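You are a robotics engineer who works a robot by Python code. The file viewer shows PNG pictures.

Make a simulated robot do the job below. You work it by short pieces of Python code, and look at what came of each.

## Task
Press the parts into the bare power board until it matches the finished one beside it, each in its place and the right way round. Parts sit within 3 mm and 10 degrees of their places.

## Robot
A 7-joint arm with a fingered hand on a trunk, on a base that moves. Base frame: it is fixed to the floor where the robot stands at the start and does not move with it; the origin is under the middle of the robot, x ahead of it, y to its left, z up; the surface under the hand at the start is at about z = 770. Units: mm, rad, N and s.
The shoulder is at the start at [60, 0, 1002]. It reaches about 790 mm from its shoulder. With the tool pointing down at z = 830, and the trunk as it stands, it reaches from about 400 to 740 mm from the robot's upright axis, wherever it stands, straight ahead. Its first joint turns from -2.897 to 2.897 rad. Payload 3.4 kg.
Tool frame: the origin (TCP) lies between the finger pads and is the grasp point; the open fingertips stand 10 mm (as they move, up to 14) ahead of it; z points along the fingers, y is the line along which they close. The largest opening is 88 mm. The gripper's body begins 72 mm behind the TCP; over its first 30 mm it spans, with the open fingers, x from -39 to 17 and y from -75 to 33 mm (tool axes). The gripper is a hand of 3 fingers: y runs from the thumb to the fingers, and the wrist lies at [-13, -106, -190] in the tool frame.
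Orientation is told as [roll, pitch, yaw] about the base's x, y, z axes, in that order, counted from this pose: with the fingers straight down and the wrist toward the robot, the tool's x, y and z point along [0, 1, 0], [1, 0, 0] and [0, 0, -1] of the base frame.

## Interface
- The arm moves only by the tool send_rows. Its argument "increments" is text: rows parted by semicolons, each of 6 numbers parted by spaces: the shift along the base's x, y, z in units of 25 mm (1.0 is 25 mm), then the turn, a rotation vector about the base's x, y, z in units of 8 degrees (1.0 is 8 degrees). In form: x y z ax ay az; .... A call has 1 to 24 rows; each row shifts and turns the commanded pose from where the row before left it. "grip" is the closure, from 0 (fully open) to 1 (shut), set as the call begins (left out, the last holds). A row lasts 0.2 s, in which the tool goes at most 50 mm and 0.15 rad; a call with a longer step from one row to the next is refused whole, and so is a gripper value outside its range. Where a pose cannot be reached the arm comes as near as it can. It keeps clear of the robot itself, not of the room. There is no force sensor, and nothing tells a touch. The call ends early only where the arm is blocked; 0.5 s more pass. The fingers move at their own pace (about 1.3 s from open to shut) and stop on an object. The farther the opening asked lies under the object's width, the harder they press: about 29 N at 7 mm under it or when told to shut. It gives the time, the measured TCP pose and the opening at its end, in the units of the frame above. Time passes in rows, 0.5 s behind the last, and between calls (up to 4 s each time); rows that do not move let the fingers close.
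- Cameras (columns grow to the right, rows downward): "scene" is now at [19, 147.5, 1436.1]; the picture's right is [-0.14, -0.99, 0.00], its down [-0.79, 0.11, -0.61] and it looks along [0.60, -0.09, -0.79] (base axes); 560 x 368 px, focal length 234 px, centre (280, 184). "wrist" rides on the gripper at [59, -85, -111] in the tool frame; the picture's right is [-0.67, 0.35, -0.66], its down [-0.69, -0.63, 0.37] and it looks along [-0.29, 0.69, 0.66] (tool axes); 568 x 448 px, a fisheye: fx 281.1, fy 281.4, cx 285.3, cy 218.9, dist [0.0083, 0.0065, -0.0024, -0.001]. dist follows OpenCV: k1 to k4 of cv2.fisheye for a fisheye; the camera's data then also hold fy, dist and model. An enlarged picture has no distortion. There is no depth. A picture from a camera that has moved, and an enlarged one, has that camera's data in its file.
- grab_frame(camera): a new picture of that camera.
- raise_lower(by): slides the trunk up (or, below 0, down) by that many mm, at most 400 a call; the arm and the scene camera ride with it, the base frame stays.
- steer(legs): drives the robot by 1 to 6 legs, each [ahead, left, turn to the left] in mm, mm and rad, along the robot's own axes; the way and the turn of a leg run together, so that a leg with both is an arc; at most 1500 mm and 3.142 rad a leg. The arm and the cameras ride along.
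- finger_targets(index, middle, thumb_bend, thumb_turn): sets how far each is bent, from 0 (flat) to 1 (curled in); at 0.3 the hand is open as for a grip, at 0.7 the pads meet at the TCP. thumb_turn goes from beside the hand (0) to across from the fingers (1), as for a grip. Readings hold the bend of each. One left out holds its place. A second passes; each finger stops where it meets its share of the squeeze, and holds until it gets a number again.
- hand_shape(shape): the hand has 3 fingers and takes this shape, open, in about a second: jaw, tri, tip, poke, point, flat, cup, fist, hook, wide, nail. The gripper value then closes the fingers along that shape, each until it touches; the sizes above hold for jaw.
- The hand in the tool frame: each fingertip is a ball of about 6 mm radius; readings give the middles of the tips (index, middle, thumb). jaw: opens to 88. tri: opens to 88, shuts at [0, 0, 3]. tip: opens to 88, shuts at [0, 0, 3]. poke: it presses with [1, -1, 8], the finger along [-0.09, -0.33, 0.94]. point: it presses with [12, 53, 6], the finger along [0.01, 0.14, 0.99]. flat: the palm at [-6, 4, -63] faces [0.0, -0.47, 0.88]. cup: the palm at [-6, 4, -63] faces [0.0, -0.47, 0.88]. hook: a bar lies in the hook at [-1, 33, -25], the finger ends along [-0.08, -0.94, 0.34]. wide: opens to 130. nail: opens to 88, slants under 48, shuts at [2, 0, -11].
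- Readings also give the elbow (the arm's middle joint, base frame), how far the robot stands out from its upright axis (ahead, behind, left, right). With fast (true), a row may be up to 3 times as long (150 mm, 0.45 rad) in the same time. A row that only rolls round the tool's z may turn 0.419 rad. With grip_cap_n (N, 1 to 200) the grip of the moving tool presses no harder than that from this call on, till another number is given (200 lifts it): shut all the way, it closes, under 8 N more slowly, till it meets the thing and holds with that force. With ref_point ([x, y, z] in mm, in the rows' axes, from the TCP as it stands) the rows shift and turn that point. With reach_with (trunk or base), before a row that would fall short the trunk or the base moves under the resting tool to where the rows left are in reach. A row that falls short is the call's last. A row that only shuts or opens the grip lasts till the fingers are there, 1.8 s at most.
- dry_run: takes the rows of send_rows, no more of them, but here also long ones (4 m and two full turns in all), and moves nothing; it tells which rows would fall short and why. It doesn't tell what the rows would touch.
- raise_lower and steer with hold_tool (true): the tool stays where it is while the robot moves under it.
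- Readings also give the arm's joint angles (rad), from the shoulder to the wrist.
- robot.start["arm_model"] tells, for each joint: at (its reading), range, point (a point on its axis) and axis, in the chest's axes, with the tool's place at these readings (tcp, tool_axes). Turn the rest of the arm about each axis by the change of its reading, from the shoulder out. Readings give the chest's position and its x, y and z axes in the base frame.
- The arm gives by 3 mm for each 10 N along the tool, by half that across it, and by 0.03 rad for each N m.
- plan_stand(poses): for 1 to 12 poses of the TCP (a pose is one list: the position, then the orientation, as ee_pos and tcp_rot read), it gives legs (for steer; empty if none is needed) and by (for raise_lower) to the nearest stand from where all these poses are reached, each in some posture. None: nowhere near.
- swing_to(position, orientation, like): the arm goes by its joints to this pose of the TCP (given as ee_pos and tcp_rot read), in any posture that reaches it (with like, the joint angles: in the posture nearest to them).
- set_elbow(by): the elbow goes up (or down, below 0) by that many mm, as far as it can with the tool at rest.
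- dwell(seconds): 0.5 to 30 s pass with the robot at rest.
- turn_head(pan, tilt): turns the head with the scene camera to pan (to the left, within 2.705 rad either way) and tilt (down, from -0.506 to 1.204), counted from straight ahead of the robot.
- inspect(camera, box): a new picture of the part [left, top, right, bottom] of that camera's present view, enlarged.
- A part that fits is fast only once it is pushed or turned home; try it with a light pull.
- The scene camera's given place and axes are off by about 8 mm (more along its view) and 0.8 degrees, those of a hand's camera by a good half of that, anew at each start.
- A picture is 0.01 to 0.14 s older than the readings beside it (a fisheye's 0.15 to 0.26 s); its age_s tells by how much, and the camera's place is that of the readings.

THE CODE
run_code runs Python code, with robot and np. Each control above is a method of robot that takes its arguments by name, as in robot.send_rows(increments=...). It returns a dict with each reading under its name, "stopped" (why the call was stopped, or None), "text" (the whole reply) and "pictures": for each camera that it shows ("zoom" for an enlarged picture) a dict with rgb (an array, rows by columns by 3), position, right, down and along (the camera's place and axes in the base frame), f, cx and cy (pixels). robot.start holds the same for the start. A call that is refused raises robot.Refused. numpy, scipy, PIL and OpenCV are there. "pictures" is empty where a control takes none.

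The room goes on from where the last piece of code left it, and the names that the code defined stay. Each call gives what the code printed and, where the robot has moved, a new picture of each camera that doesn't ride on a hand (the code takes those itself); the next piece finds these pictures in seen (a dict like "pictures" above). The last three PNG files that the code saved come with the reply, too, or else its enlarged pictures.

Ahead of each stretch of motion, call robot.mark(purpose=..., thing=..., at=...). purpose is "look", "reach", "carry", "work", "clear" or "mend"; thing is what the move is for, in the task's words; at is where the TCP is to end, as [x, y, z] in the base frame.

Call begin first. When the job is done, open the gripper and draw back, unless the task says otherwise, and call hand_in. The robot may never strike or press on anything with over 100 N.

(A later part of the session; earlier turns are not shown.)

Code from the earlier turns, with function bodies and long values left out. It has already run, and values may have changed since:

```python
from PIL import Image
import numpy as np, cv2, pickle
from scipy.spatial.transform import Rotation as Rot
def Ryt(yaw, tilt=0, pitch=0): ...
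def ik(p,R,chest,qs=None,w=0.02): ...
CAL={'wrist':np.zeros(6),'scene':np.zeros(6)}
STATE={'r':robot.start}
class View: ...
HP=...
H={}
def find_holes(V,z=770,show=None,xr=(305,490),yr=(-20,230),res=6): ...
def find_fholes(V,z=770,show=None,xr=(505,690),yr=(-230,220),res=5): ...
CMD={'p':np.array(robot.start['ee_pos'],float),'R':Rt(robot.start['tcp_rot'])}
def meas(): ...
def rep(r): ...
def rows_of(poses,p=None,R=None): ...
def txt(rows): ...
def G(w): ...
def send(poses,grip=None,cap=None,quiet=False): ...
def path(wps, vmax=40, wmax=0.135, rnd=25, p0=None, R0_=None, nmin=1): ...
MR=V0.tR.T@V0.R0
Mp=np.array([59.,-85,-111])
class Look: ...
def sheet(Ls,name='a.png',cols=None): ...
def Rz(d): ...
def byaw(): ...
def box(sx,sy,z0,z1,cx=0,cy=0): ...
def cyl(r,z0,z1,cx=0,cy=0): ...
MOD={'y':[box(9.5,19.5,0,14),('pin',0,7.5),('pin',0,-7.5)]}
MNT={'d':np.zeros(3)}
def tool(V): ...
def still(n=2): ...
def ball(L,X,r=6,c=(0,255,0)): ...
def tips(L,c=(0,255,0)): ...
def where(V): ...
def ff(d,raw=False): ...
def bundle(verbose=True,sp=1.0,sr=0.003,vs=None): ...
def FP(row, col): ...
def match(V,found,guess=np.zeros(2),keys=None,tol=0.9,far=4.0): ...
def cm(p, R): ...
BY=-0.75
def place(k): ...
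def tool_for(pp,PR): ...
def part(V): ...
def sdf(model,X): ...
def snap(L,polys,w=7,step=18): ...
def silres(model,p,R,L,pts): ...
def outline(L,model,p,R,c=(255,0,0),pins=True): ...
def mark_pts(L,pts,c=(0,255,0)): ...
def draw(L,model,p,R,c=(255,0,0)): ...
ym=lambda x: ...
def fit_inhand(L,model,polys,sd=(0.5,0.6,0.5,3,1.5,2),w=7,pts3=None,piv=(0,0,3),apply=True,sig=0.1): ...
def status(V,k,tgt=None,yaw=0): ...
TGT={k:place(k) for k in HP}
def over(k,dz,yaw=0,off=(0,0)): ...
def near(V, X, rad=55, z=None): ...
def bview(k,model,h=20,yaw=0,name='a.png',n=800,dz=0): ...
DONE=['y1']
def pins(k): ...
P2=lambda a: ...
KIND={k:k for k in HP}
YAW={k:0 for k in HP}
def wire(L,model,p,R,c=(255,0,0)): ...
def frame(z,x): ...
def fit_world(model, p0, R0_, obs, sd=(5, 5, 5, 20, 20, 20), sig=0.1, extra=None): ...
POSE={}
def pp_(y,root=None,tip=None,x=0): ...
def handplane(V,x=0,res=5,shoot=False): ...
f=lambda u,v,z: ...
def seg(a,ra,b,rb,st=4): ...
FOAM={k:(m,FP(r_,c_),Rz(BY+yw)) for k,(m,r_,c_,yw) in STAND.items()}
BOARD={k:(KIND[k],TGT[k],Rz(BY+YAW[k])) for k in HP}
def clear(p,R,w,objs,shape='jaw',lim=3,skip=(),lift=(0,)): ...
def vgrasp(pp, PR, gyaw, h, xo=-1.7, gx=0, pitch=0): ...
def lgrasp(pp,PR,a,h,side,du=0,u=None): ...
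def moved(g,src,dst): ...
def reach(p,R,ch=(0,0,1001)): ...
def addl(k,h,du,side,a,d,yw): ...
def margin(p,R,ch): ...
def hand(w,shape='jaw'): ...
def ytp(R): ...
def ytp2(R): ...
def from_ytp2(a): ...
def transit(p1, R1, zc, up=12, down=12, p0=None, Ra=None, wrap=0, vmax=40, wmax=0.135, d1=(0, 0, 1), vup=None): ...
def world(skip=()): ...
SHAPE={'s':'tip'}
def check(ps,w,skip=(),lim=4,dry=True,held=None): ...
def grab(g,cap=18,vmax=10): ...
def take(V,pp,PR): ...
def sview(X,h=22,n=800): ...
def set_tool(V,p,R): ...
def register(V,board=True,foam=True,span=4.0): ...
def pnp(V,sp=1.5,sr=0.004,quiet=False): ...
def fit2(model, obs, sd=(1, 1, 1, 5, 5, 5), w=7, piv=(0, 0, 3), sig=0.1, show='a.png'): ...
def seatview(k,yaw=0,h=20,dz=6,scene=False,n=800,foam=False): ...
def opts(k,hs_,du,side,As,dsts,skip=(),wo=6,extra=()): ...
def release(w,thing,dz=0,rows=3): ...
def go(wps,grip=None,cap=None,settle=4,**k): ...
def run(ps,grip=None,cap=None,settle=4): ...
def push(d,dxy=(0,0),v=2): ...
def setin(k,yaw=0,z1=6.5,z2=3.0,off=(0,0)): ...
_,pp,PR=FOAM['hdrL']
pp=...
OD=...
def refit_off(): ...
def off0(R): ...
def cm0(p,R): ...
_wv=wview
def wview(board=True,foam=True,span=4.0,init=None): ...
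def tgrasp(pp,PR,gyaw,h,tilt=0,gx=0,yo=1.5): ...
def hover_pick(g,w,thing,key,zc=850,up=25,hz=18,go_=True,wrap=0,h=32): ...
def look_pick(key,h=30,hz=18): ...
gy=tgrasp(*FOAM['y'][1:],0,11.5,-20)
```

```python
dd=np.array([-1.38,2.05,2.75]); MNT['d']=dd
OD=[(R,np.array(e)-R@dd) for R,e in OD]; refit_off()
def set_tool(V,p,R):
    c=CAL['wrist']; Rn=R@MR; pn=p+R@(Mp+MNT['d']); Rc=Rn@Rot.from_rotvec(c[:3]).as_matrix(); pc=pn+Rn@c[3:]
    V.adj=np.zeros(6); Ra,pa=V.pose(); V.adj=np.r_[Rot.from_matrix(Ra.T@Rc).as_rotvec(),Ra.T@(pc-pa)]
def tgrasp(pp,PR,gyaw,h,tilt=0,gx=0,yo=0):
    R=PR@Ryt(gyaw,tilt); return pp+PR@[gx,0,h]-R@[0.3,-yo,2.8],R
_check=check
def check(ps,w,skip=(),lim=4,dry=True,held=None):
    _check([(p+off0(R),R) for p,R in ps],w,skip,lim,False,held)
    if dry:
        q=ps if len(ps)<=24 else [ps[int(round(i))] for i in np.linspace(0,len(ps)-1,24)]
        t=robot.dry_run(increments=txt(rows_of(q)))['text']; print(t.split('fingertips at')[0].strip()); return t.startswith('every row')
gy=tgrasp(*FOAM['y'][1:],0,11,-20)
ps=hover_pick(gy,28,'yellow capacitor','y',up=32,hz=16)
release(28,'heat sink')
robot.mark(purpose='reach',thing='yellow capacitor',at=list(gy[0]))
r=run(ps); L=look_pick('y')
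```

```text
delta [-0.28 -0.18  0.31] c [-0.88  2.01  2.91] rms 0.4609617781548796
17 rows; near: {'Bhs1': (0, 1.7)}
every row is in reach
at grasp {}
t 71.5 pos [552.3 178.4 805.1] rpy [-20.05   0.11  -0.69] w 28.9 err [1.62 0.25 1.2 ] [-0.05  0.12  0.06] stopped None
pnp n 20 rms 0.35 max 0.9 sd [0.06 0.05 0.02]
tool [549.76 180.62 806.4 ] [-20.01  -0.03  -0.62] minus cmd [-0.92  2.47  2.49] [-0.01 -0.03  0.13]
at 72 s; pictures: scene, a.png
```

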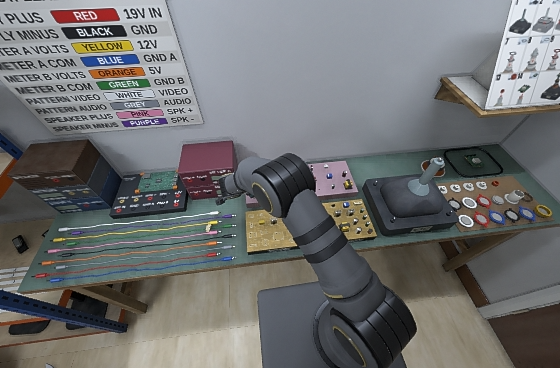

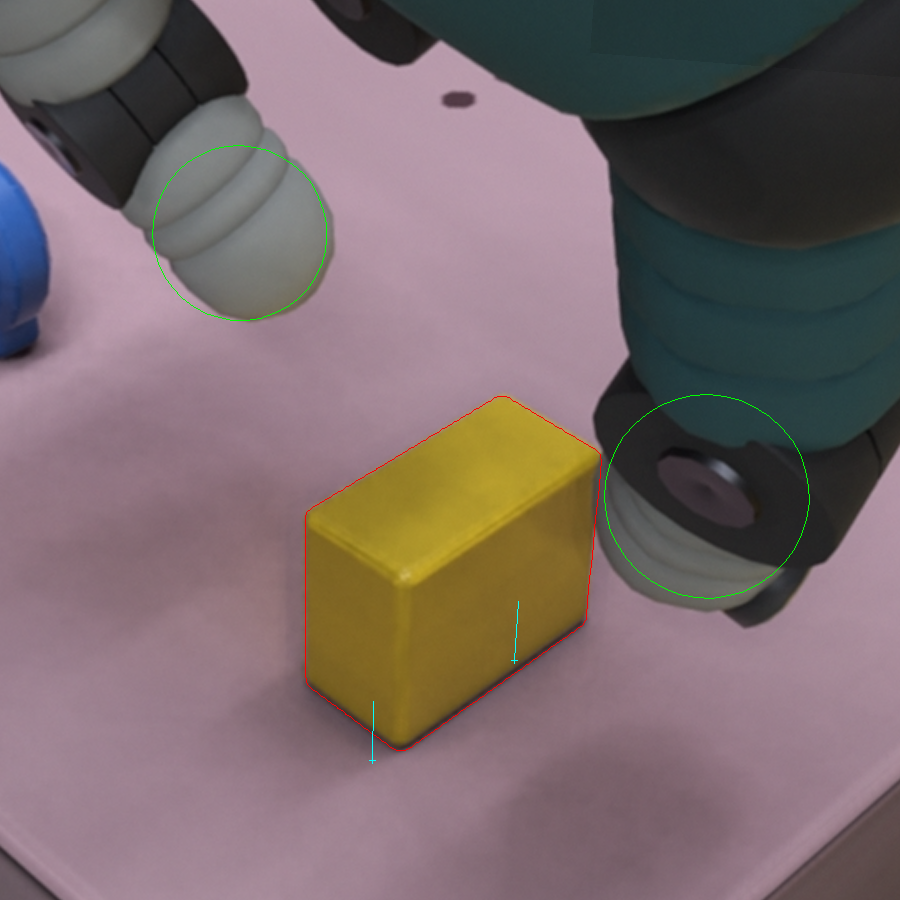

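```python
def grab(g,key,cap=18,vmax=8):
    go([cm(*g)],vmax=vmax,settle=0)
    send(still(1),grip=1,cap=cap,quiet=True); r=send(still(2)); print(r['fingertips'],r['bend'])
    V=wview(); take(V,*FOAM[key][1:]); m,pp,PR=FOAM[key]
    L=Look(V,pp+PR@[0,0,7],h=22,n=800); outline(L,MOD[m],pp,PR); L.im.save('c.png'); return L
def carry(key,k,thing,zc=835,up=14,hz=10,held=(6,10,16),w=10,yaw=None,wrap=0,run_=True,down=14):
    yaw=YAW[k] if yaw is None else yaw
    g=tool_for(TGT[k],Rz(BY+yaw)); print('seat',g[0],ytp2(g[1]),clear(*g,w+6,world([key]),SHAPE['s'],2.5))
    ps=transit(*cm0(*tool_for(TGT[k]+[0,0,hz],Rz(BY+yaw))),zc,up=up,down=down,vup=5,wrap=wrap); ok=check(ps,w,[key],lim=2.5,held=held)
    if ok and run_:
        robot.mark(purpose='carry',thing=thing,at=list(g[0])); r=run(ps); print(r['fingertips']); FOAM.pop(key); return True
    return False
def hview(k,yaw=None,h=22,dz=4,scene=True,n=900):
    yaw=YAW[k] if yaw is None else yaw; m=MOD[KIND[k]]
    V=wview(foam=False); pp,PR=status(V,k,yaw=yaw); OD.append((CMD['R'],tool(V)[0]-CMD['p']))
    L=Look(V,pp+[0,0,dz],h=h,n=n); outline(L,m,pp,PR); L.dot([H[q] for q in H if q[0]==k],(0,255,0)); LS=None
    if scene:
        LS=sview(pp+[0,0,dz+3],h+3,n)
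        if len(LS.V.obs)>=6: outline(LS,m,pp,PR)
        else: LS=None
    sheet([L,LS] if LS else [L]); return L,LS
Lg=grab(gy,'y')
if carry('y','y2','yellow capacitor',held=(5,10,16)): L,LS=hview('y2')
```

```text
t 73.4 pos [551.9 175.4 789. ] rpy [-20.05   0.11  -0.69] w 28.9 err [ 1.36 -1.93  0.87] [-0.06  0.09  0.19] stopped None
t 75.6 pos [552.2 175.3 788.9] rpy [-20.05   0.    -0.69] w 4.9 err [ 1.66 -2.03  0.77] [-0.06 -0.03  0.19] stopped None
[[1.0, 6.6, 2.3], [-6.5, -2.4, -47.2], [-0.5, -9.0, 2.8]] [0.68, 0.99, 0.67, 1.0]
pnp n 19 rms 0.45 max 1.3 sd [0.05 0.04 0.02]
tool [549.92 178.18 790.16] [-20.    -0.06  -0.61] minus cmd [-0.61  0.85  2.03] [-0.01 -0.08  0.27]
in hand [ 5.42 -0.34 12.15]
seat [394.52 157.27 785.24] [ -0.61  -0.06 -20.  ] {'By1': 1.2}
10 rows; near: {'held-foam': (0, 0.6)}
every row is in reach
t 78.5 pos [397.3 154.1 792.9] rpy [-20.05   0.11  -0.69] w 4.9 err [ 1.71 -1.52  0.37] [-0.05  0.17 -0.08] stopped None
[[1.0, 6.6, 2.3], [-6.4, -2.1, -49.1], [-0.5, -9.0, 2.8]]
pnp n 28 rms 0.32 max 1.5 sd [0.05 0.03 0.02]
tool [394.22 155.92 795.46] [-19.98  -0.04  -0.59] minus cmd [-1.36  0.29  2.94] [0.02 0.02 0.02]
part-target [-0.3  -1.35 10.22] tips [-0.3  -1.35  4.22] rot [0.02 0.02 0.02]
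pnp n 3 rms 0.05 max 0.1 sd [2.42 2.43 2.49]
at 79 s; pictures: scene, c.png, a.png
```

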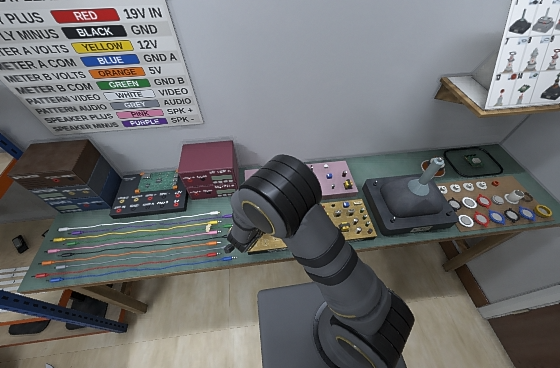

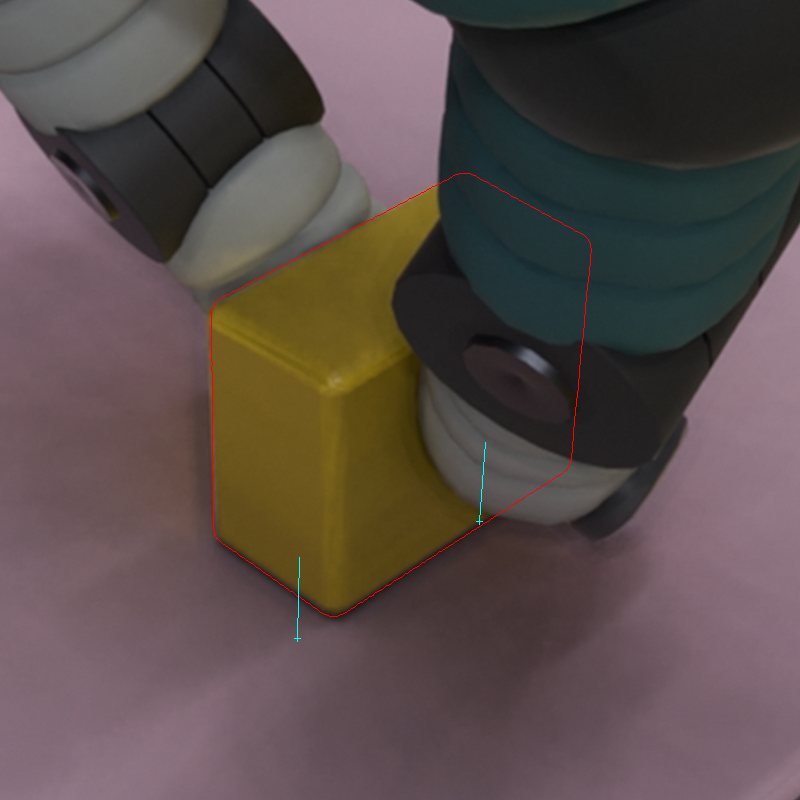

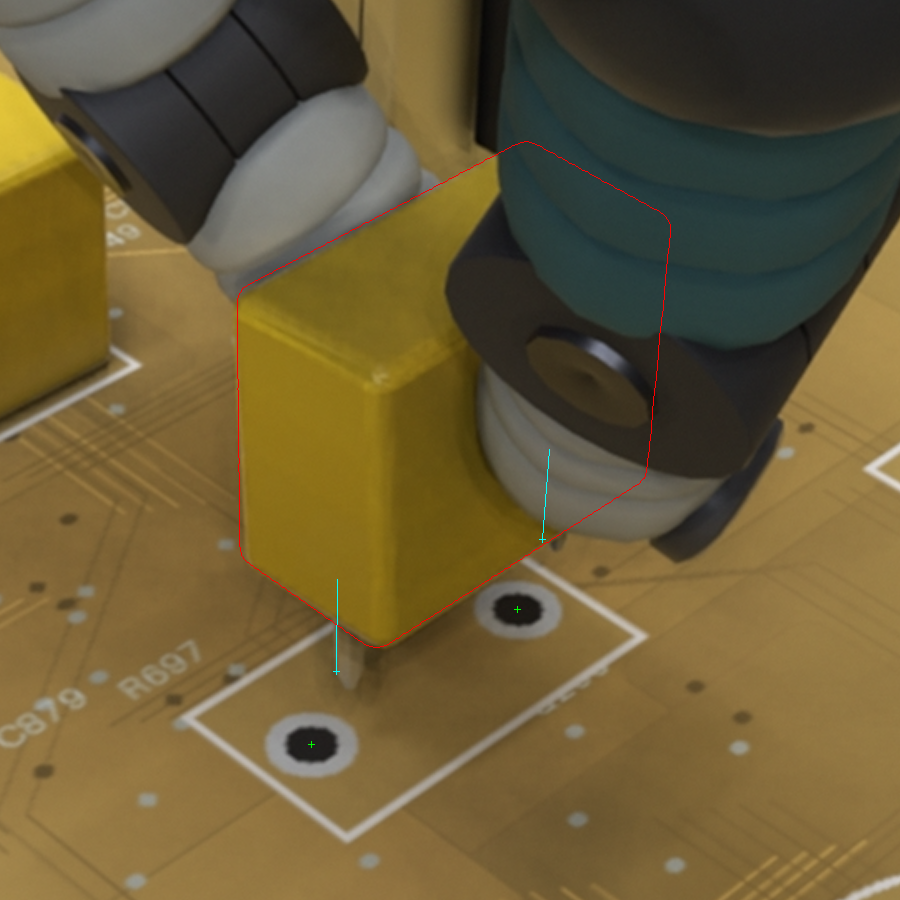

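```python
MOD['y']=[box(10,19.8,0,16.1)+(1.0,)]+P2(7.5)
fit2(MOD['y'],[(L,pp_(7.5,None,(352,689))+pp_(-7.5,None,(557,552)),[[(260,282),(490,158)],[(238,320),(243,545)],[(255,568),(325,614)],[(400,642),(530,557)]])],sd=(.4,.6,.4,4,3,3),show='b.png')
status(L.V,'y2')
```

```text
fit [ 0.28 -0.09  0.17  2.95 -0.57 -1.31] sd [0.12 0.25 0.3  0.48 0.43 0.6 ] rms 0.44 pinch in part [ 0.41 -2.17 10.72]
part-target [-0.99 -1.25  9.97] tips [-1.33 -1.3   3.98] rot [-0.52  3.25  0.24]
at 79 s; pictures: b.png
```

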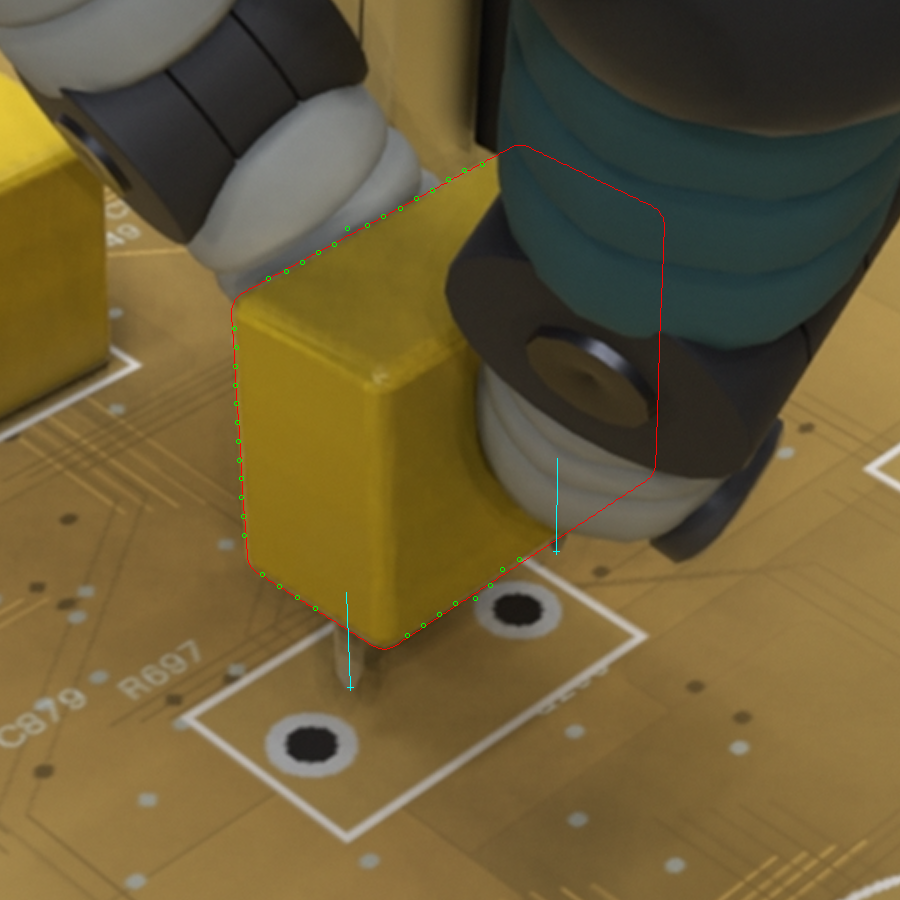

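```python
r=go([over('y2',8.0)],vmax=3); print(r['fingertips'])
L,LS=hview('y2',scene=False)
```

```text
t 80.0 pos [396.8 154.8 793.1] rpy [-19.48  -3.38  -0.63] w 4.9 err [ 1.   -1.95  2.52] [-0.03 -0.08  0.24] stopped None
[[1.0, 6.6, 2.3], [-6.4, -2.1, -49.1], [-0.5, -9.0, 2.8]]
pnp n 28 rms 0.34 max 2.4 sd [0.04 0.03 0.02]
tool [394.53 157.53 793.71] [-19.45  -3.42  -0.61] minus cmd [-1.27  0.78  3.13] [-0.   -0.12  0.26]
part-target [0.12 0.48 8.19] tips [0.14 0.48 2.19] rot [-0.02 -0.14  0.25]
at 80 s; pictures: scene, a.png
```

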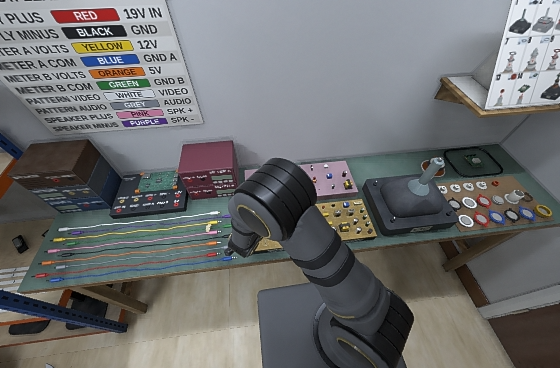

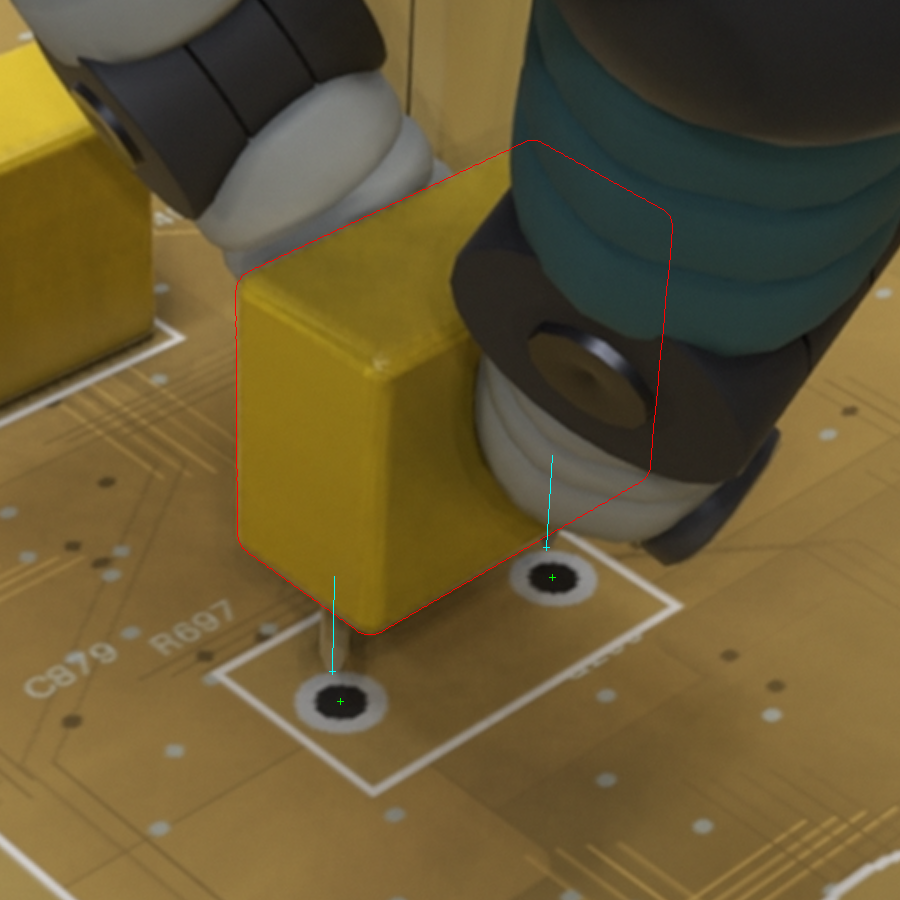

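```python
def setin(k,yaw=None,z1=7.5,z2=2.0,off=(0,0)):
    yaw=YAW[k] if yaw is None else yaw
    a=over(k,z1,yaw,off); b=over(k,z2,yaw,off)
    ps=[((CMD['p']+a[0])/2,a[1]),a]; ps+=path([b],vmax=2,p0=a[0],R0_=a[1])
    r=run(ps); print(r['fingertips'])
robot.mark(purpose='work',thing='yellow capacitor',at=list(tool_for(TGT['y2'],Rz(BY))[0]))
setin('y2'); L=seatview('y2',dz=3)
```

```text
t 82.3 pos [397.7 155.6 787.3] rpy [-19.48  -3.5   -1.32] w 4.9 err [ 1.99 -0.66  2.92] [-0.06 -0.34 -0.2 ] stopped None
[[1.0, 6.6, 2.3], [-6.4, -2.1, -49.1], [-0.5, -9.0, 2.8]]
pnp n 26 rms 0.26 max 1.1 sd [0.04 0.03 0.02]
tool [394.78 157.48 789.11] [-19.48  -3.5   -1.17] minus cmd [-0.93  1.23  4.72] [-0.06 -0.34 -0.06]
part-target [0.4  0.43 3.59] tips [ 0.42  0.43 -2.41] rot [-0.06 -0.21 -0.32]
at 82 s; pictures: scene, a.png
```

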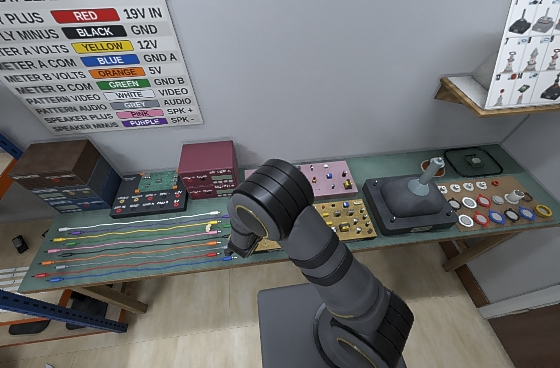

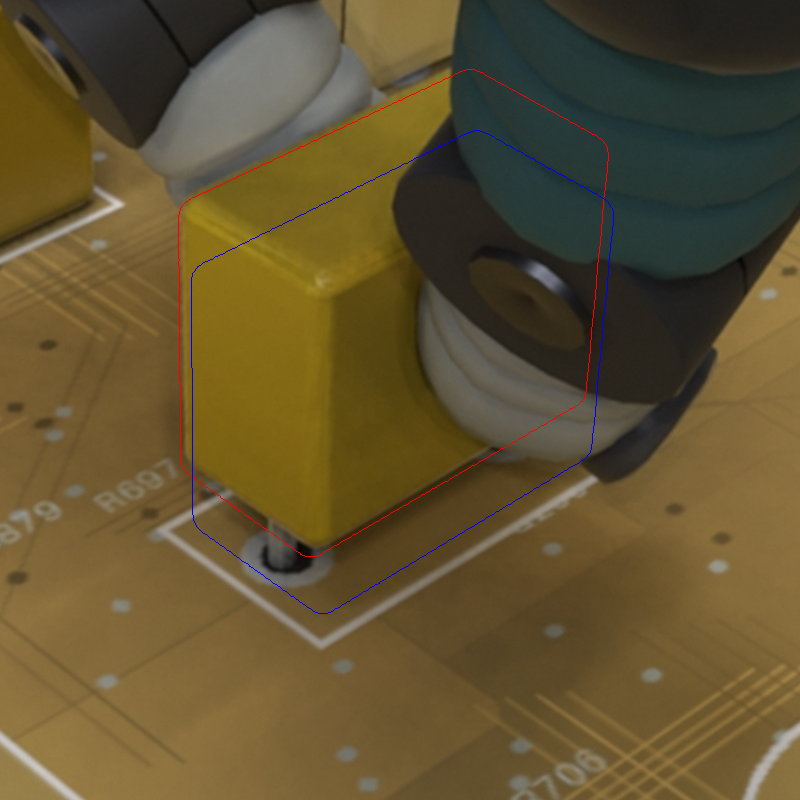

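```python
def home(k,d,dxy=(0,0),free=None,pull=1.6,h=20,dz=3,scene=False,yaw=None):
    yaw=YAW[k] if yaw is None else yaw
    push(d,dxy); L1=seatview(k,yaw,h=h,dz=dz); lag=(tool(L1.V)[0]-CMD['p'])[2]-free; print('lag',lag)
    return L1,lag
def pull(k,lag,extra=1.8,h=20,dz=3,scene=False,yaw=None,dxy=(0,0)):
    yaw=YAW[k] if yaw is None else yaw
    L1=Image.open('a.png').copy(); L1.save('b.png')
    push(-(lag+1.2+extra),dxy,v=3); return seatview(k,yaw,h=h,dz=dz,scene=scene)
L,lag=home('y2',7.8,(-0.4,-0.4),free=3.1)
L=pull('y2',lag)
```

```text
t 84.4 pos [397.5 156.8 781.8] rpy [-19.48  -3.44  -1.26] w 5.0 err [2.19 0.94 5.22] [-0.06 -0.28 -0.15] stopped None
[[1.0, 6.6, 2.3], [-6.4, -2.1, -49.1], [-0.5, -9.0, 2.8]]
pnp n 26 rms 0.30 max 1.3 sd [0.04 0.03 0.02]
tool [394.92 157.4  783.48] [-19.47  -3.66  -1.15] minus cmd [-0.38  1.54  6.89] [-0.05 -0.5  -0.04]
part-target [ 0.58  0.35 -2.04] tips [ 0.62  0.34 -8.04] rot [-0.05 -0.38 -0.3 ]
lag 3.7942536668138245
t 86.1 pos [398.1 156.3 784.4] rpy [-19.48  -3.27  -1.2 ] w 4.7 err [2.79 0.44 1.02] [-0.06 -0.11 -0.09] stopped None
[[1.0, 6.6, 2.3], [-6.4, -2.1, -49.1], [0.9, -9.5, 1.5]]
pnp n 26 rms 0.38 max 1.0 sd [0.04 0.03 0.02]
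tool [395.08 156.77 785.38] [-19.49  -3.38  -1.07] minus cmd [-0.23  0.91  2.01] [-0.07 -0.22  0.04]
part-target [ 0.67 -0.29 -0.13] tips [ 0.68 -0.29 -6.13] rot [-0.07 -0.1  -0.22]
at 86 s; pictures: scene, b.png, a.png
```

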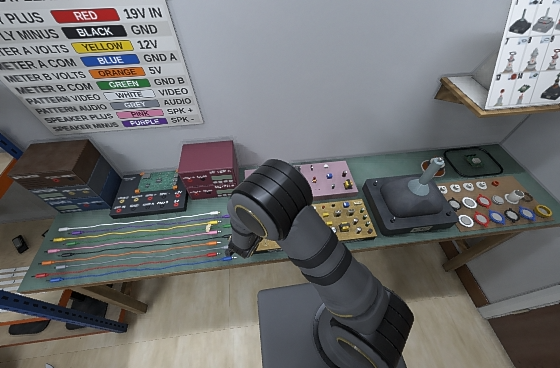

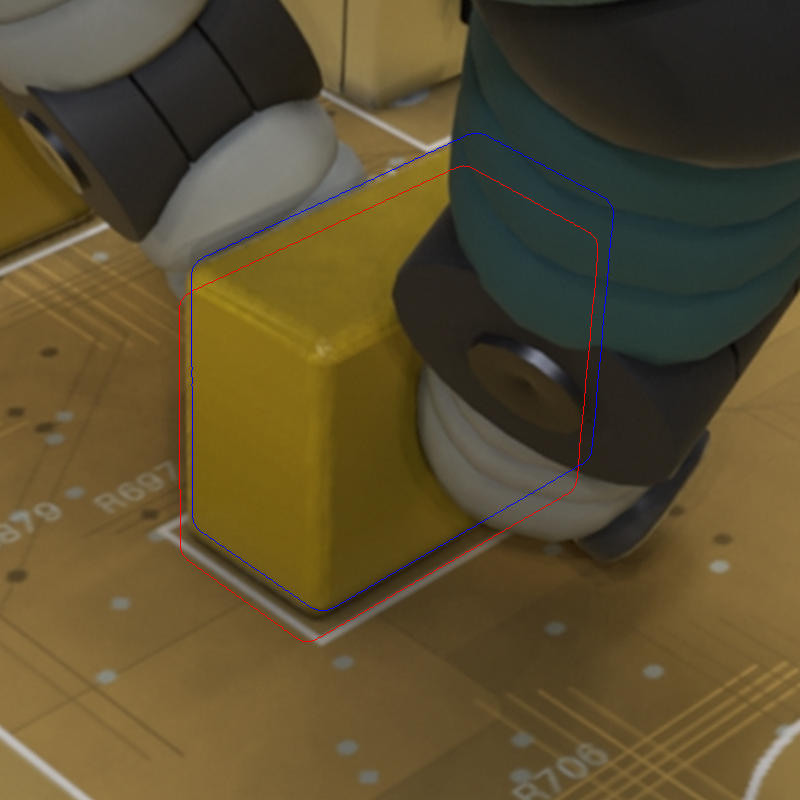

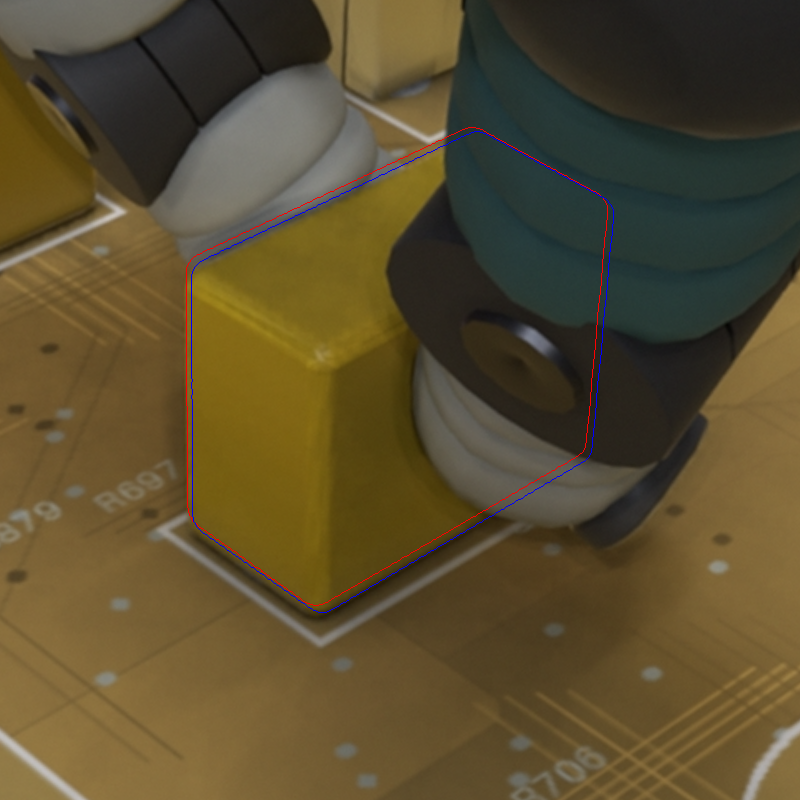

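```python
DONE.append('y2')
def try_v(key,k,gyaws,tilts,h,w,gx=0,ch=None):
    ch=STATE['r']['chest position'] if ch is None else ch
    for y_ in gyaws:
        for tl in tilts:
            g=tgrasp(*FOAM[key][1:],y_,h,tl,gx); g2=moved(g,FOAM[key][1:],BOARD[k][1:]); a,b=margin(*g,ch),margin(*g2,ch)
            print(y_,tl,'pick',ytp2(g[1]).round(),round(a[0]),round(a[1],2),clear(*g,w+9,world([key]),'tip',2.5),'| place',ytp2(g2[1]).round(),round(b[0]),round(b[1],2),clear(*g2,w+5,world([key]),'tip',2.5))
try_v('big','big',(0,-45,-90),(-30,),26,22)
gb=tgrasp(*FOAM['big'][1:],-45,26,-30)
ps=hover_pick(gb,32,'big capacitor','big',up=22,hz=18,zc=860)
```

```text
0 -30 pick [ 89.   0. -30.] 0 1.02 {} | place [ -1.   0. -30.] 0 0.39 {}
-45 -30 pick [ 44.   0. -30.] 0 0.82 {} | place [-46.   0. -30.] 0 0.82 {}
-90 -30 pick [ -1.   0. -30.] 0 1.01 {} | place [-91.   0. -30.] 0 0.57 {}
12 rows; near: {}
every row is in reach
at grasp {}
at 86 s; pictures: scene
```

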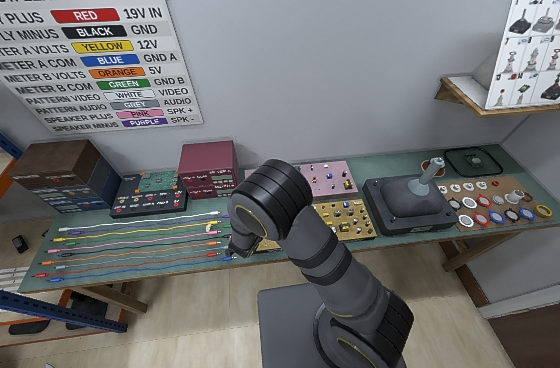

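```python
def letgo(w,thing,up=18,d=(0,0,1)):
    e=CMD['p']+np.array(d,float)*up
    robot.mark(purpose='clear',thing=thing,at=list(e))
    p0=CMD['p']-[0,0,1.0]
    send([(p0,CMD['R'])]*2+path([(e,CMD['R'])],vmax=12,p0=p0),grip=G(w),quiet=True)
def reach_to(g,w,thing,key,zc=850,hz=18,wrap=0,look=True,h=30):
    ps=transit(*cm0(g[0]+[0,0,hz],g[1]),zc,up=3,down=10,wrap=wrap,vup=14)
    print('at grasp',clear(*g,w,world([key]),SHAPE['s'],2.5))
    if check(ps,w,lim=2.5):
        robot.mark(purpose='reach',thing=thing,at=list(g[0])); run(ps,grip=G(w))
        if look: return look_pick(key,h=h)
letgo(16,'yellow capacitor',20)
L=reach_to(gb,32,'big capacitor','big',zc=865,h=38)
outline(L,MOD['choke'],*POSE['choke']); sheet([L])
```

```text
at grasp {}
11 rows; near: {}
every row is in reach
t 90.8 pos [604.7 -10.4 821.6] rpy [-29.91   0.11  44.23] w 29.2 err [ 2.76 -1.96  0.92] [-0.01  0.15 -0.02] stopped None
pnp n 15 rms 0.17 max 0.4 sd [0.06 0.07 0.05]
tool [602.17  -7.38 823.05] [-29.93  -0.03  44.46] minus cmd [0.23 1.06 2.37] [0.07 0.02 0.21]
at 91 s; pictures: scene, a.png
```

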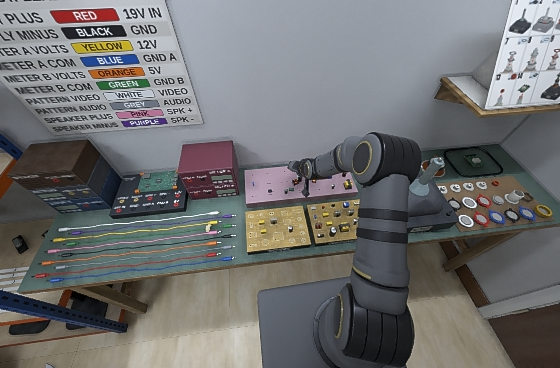

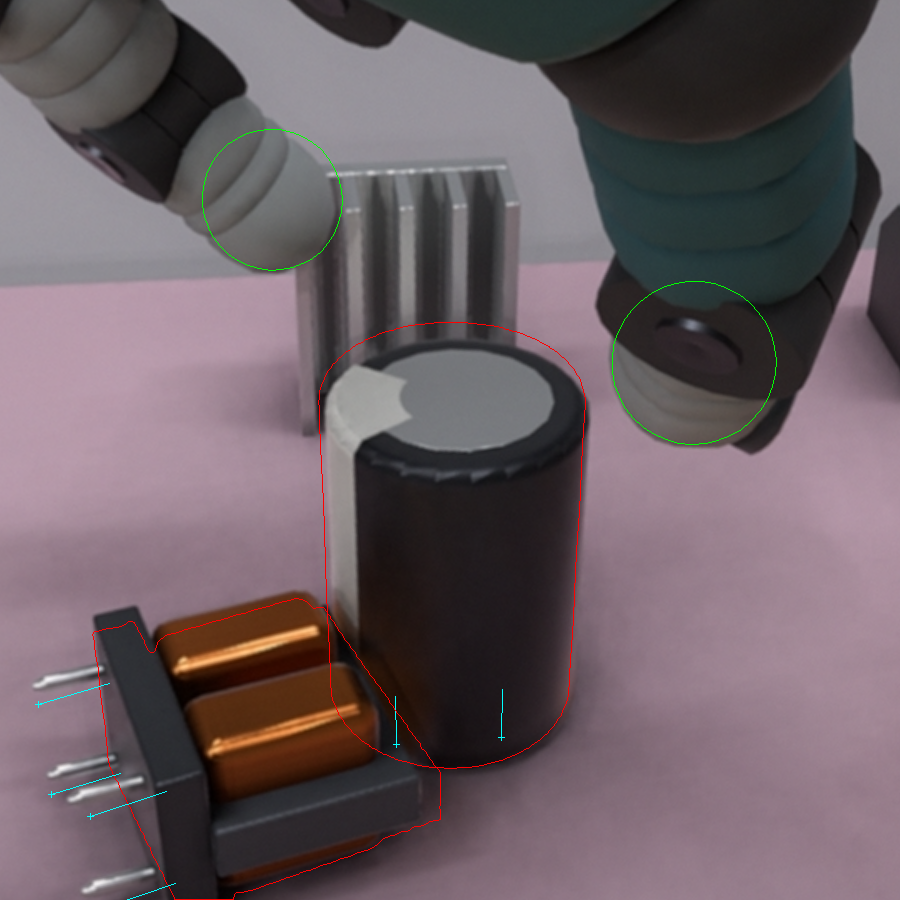

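```python
MOD['big']=[cyl(11,0,32)+(1.8,),('pin',5,0),('pin',-5,0)]
Lch1=L
m,pp,PR=FOAM['big']
pp,PR=fit_world(MOD['big'],pp,PR,[(L,[((0,0,32),(455,399))],[[(375,352),(415,342),(455,340),(500,345),(545,360),(578,385)],[(588,430),(571,700)],[(323,450),(329,590)],[(450,769),(500,763),(545,742)]])],sd=(.4,.4,.15,1.5,1.5,1))
FOAM['big']=(m,pp,PR)
gb=tgrasp(pp,PR,-45,24.5,-30)
Lg=grab(gb,'big',cap=20)
if carry('big','big','big capacitor',held=(11,11,32),w=18,up=22,zc=865,down=22): L,LS=hview('big',h=26,dz=10)
```

```text
p [601.94  -7.76 776.89] z [ 0.01 -0.01  1.  ] y [-1.    0.01  0.01] rms 0.56 sd [0.25 0.18 0.12 0.45 0.81 1.  ]
t 92.0 pos [604.3  -8.8 802.8] rpy [-29.22   0.    44.29] w 29.2 err [ 3.05 -0.46  1.19] [-0.09 -0.14  0.25] stopped None
t 94.0 pos [604.3  -8.7 802.8] rpy [-29.22   0.    44.29] w 15.0 err [ 3.05 -0.36  1.19] [-0.09 -0.14  0.25] stopped None
[[1.6, 12.2, 2.9], [-7.1, -2.4, -47.4], [-0.1, -15.3, 2.5]] [0.64, 1.0, 0.61, 1.0]
code9:19: RuntimeWarning: invalid value encountered in scalar divide
  du=0.5*(m[v,u-1]-m[v,u+1])/(m[v,u-1]-2*m[v,u]+m[v,u+1]); dv=0.5*(m[v-1,u]-m[v+1,u])/(m[v-1,u]-2*m[v,u]+m[v+1,u])
NO LANDMARKS
NO LANDMARKS
NO LANDMARKS
tool [600.98  -7.22 804.9 ] [-29.06   0.03  44.04] minus cmd [-0.27  1.12  3.28] [-0.  0.  0.]
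in hand [12.68  0.34 24.99]
seat [358.03 158.01 799.96] [-45.96   0.03 -30.07] {}
17 rows; near: {'held-chokeL': (0, -0.7), 'held-foam': (0, -0.3)}
every row is in reach
t 98.3 pos [360.7 156.2 807.9] rpy [-29.74  -0.11 -45.84] w 14.7 err [1.38 0.06 0.73] [ 0.13 -0.34  0.13] stopped None
[[0.3, 12.3, 2.1], [-6.6, -1.4, -49.8], [0.7, -14.6, 1.7]]
pnp n 29 rms 0.43 max 1.7 sd [0.03 0.04 0.03]
tool [357.53 156.78 809.57] [-29.75  -0.25 -45.71] minus cmd [-1.79  0.64  2.4 ] [ 0.02 -0.43  0.25]
part-target [-0.29 -1.23  9.61] tips [-0.24 -1.23  3.61] rot [ 0.02 -0.43  0.25]
pnp n 6 rms 0.05 max 0.1 sd [2.38 2.42 1.95]
at 98 s; pictures: scene, c.png, a.png
```

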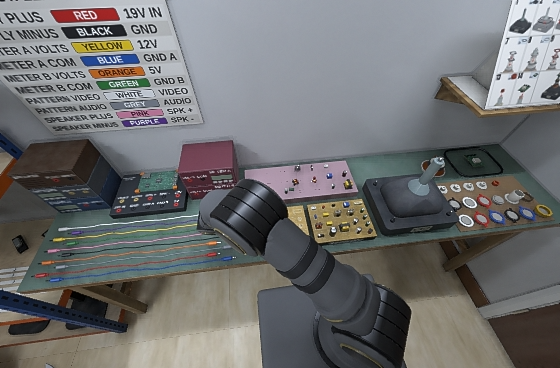

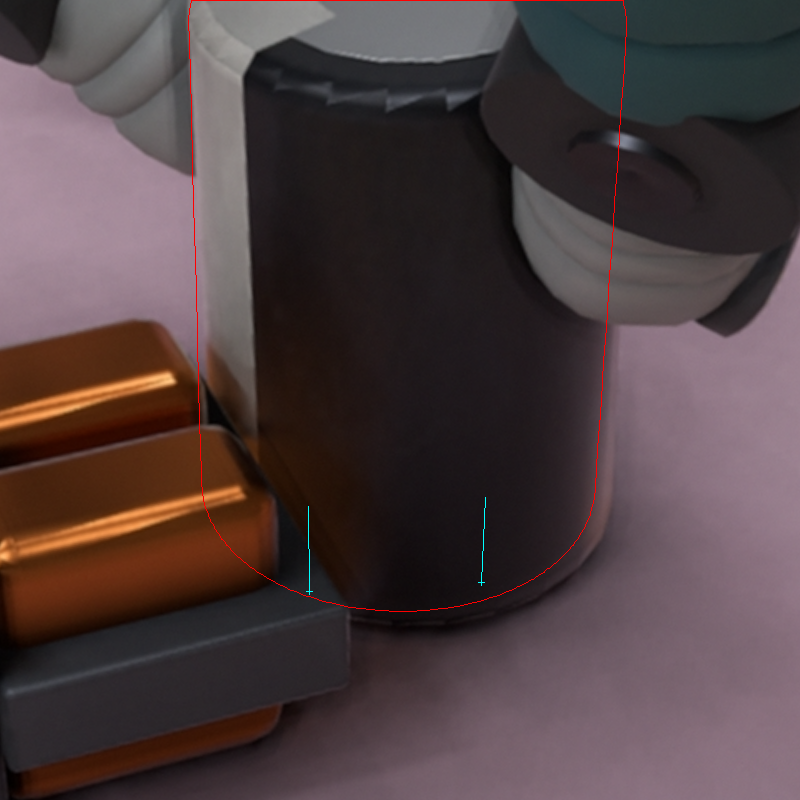

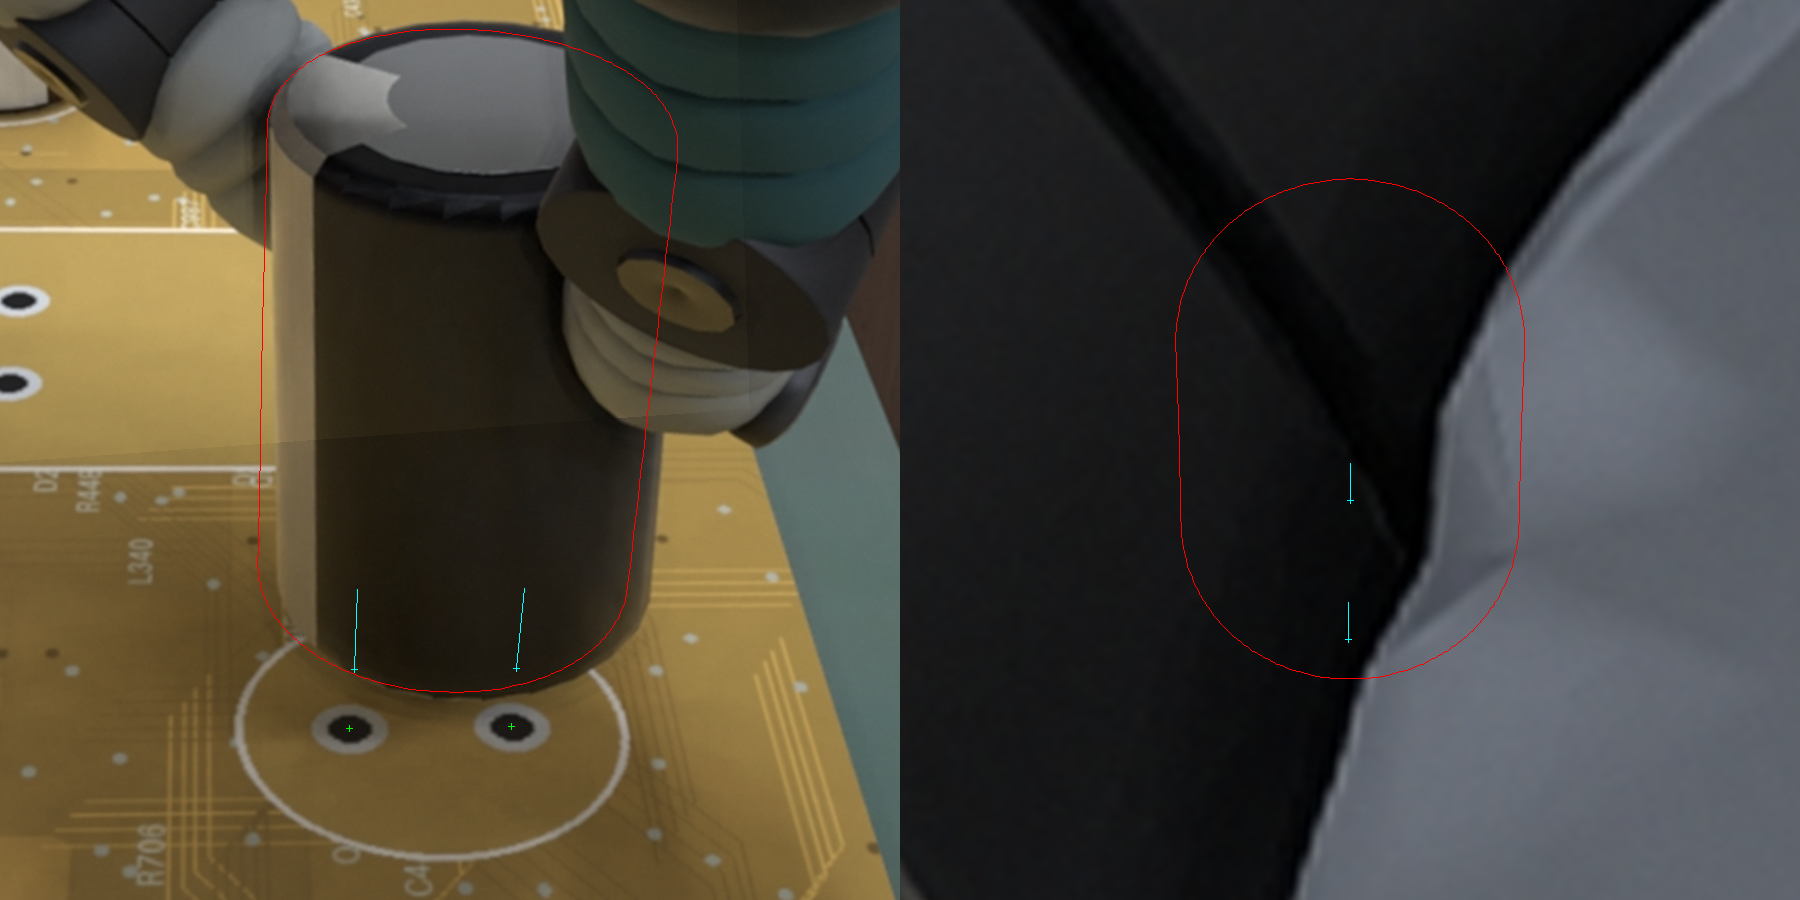

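```python
_fh,_ff=find_holes,find_fholes
def find_holes(*a,**k):
    with np.errstate(all='ignore'): o=_fh(*a,**k)
    return o[np.isfinite(o).all(1)]
def find_fholes(*a,**k):
    with np.errstate(all='ignore'): o=_ff(*a,**k)
    return o[np.isfinite(o).all(1)]
Vg=Lg.V; Vg.adj=Vg.adj0.copy(); register(Vg); print(tool(Vg)[0]-Vg.cmd[0]); take(Vg,pp,PR)
def onpart(L,uv,pose,z):
    o,d=L.ray(*uv); o=(o-pose[0])@pose[1]; d=d@pose[1]; return o+d*(z-o[2])/d[2]
S1=[onpart(Lch1,uv,(pp,PR),32.1) for uv in ((407,380),(411,418))]; print(S1)
S1=[(np.mean([s[0] for s in S1]),sg*np.mean([abs(s[1]) for s in S1]),32.1) for sg in np.sign([s[1] for s in S1])]
fit2(MOD['big'],[(L,[(S1[0],(401,75)),(S1[1],(407,126))],[[(340,48),(400,27),(470,21),(555,30)],[(273,260),(277,570)],[(662,440),(651,590)],[(290,625),(320,654),(365,681),(420,696),(480,699),(540,691),(595,668),(635,633)]])],sd=(.4,.6,.4,3,3,3))
status(L.V,'big')
```

```text
pnp n 15 rms 0.67 max 2.7 sd [0.05 0.06 0.04]
[0.75 1.43 2.84]
in hand [12.99 -0.7  24.32]
[array([ 3.96, -3.17, 32.1 ]), array([ 4.15,  2.88, 32.1 ])]
fit [ 0.06 -0.44 -0.65  1.33 -1.25 -0.25] sd [0.12 0.2  0.25 0.72 0.48 1.37] rms 0.57 pinch in part [ 0.2  -1.36 24.44]
part-target [-1.4   0.54 10.58] tips [-1.54  0.57  4.58] rot [ 0.34  1.31 -0.6 ]
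at 98 s; pictures: a.png
```

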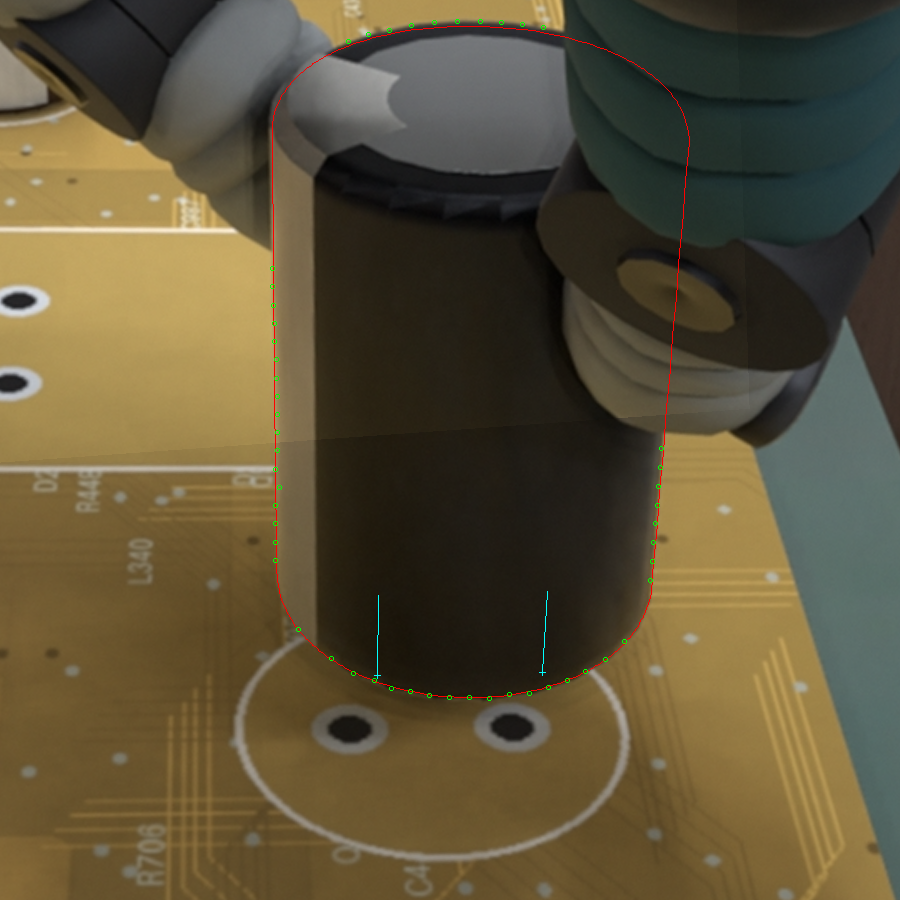

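```python
r=go([over('big',8.0)],vmax=3); print(r['fingertips'])
L,LS=hview('big',h=26,dz=10,scene=False)
```

```text
t 99.8 pos [361.4 156.  805. ] rpy [-29.11  -1.03 -45.21] w 14.7 err [1.3  0.22 0.37] [ 0.26 -0.12  0.17] stopped None
[[0.3, 12.3, 2.1], [-7.0, -1.3, -49.8], [0.7, -14.6, 1.7]]
pnp n 26 rms 0.29 max 1.6 sd [0.03 0.04 0.03]
tool [359.13 157.24 807.56] [-29.11  -1.19 -45.22] minus cmd [-0.97  1.46  2.94] [ 0.14 -0.22  0.15]
part-target [0.73 0.88 8.54] tips [0.7  0.89 2.54] rot [ 0.12  0.21 -0.1 ]
at 100 s; pictures: scene, a.png
```

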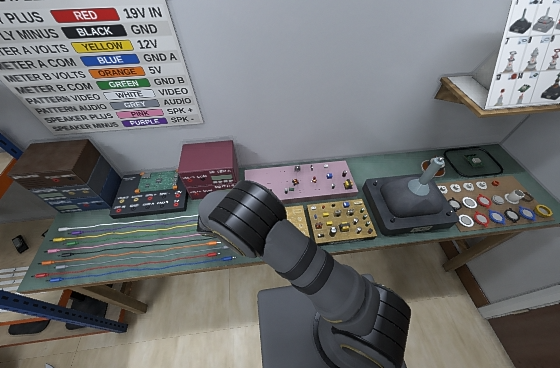

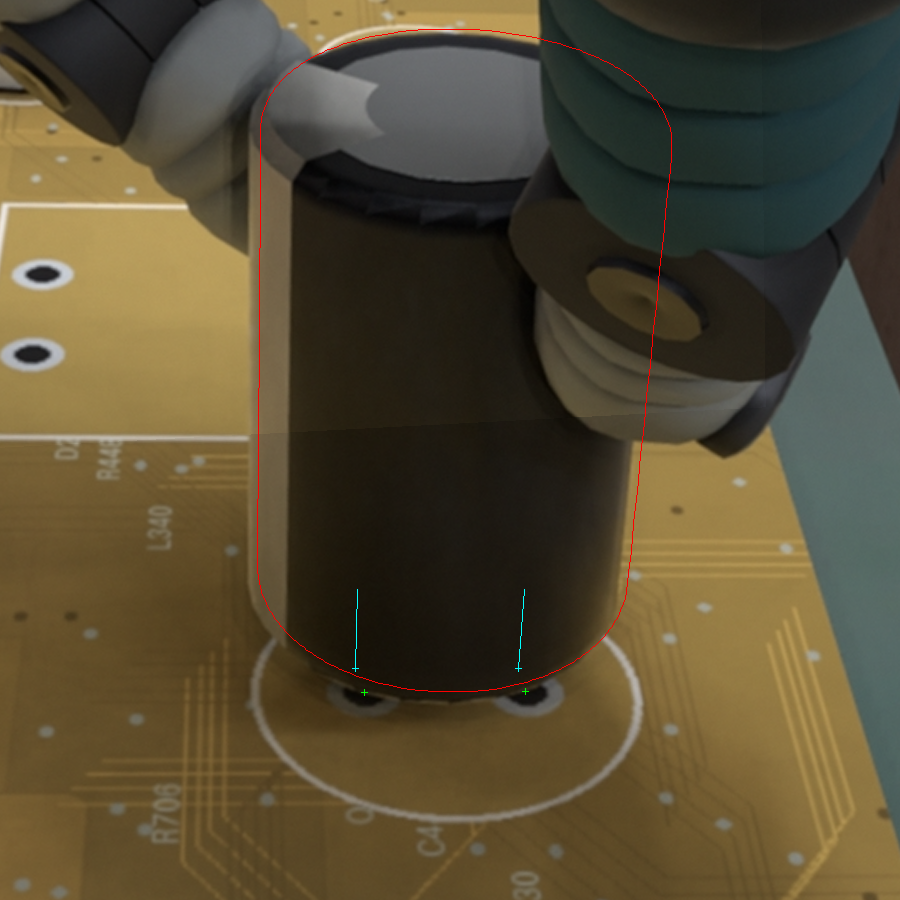

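```python
fit2(MOD['big'],[(L,[(S1[0],(379,86)),(S1[1],(385,134))],[[(325,54),(380,37),(450,33),(530,41)],[(249,270),(247,575)],[(632,450),(619,595)],[(262,622),(292,655),(335,683)],[(410,700),(470,701)],[(565,668),(600,636)]])],sd=(.5,.6,.5,2,2,2),show='b.png')
status(L.V,'big')
robot.mark(purpose='work',thing='big capacitor',at=list(tool_for(TGT['big'],Rz(BY))[0]))
a=over('big',7.6); r=go([a],vmax=2); print(r['fingertips'])
L,LS=hview('big',h=26,dz=10,scene=False)
```

```text
fit [ 0.73  0.01 -0.25 -0.68 -0.35 -0.25] sd [0.12 0.2  0.23 0.63 0.45 1.21] rms 0.49 pinch in part [-0.35 -1.89 24.57]
part-target [1.3  1.16 8.39] tips [1.28 1.11 2.39] rot [-0.47  0.13  0.43]
t 101.3 pos [359.9 154.7 804.6] rpy [-28.76  -0.86 -45.78] w 14.7 err [1.16 0.31 0.76] [ 0.15 -0.11  0.03] stopped None
[[0.3, 12.3, 2.1], [-7.0, -1.3, -49.8], [0.7, -14.6, 1.7]]
pnp n 26 rms 0.38 max 2.3 sd [0.03 0.04 0.03]
tool [357.69 155.77 806.85] [-28.81  -1.05 -45.66] minus cmd [-1.05  1.37  3.01] [-0.02 -0.21  0.15]
part-target [-0.09 -0.16  7.68] tips [-0.09 -0.18  1.68] rot [-0.16  0.01  0.  ]
at 101 s; pictures: scene, b.png, a.png
```

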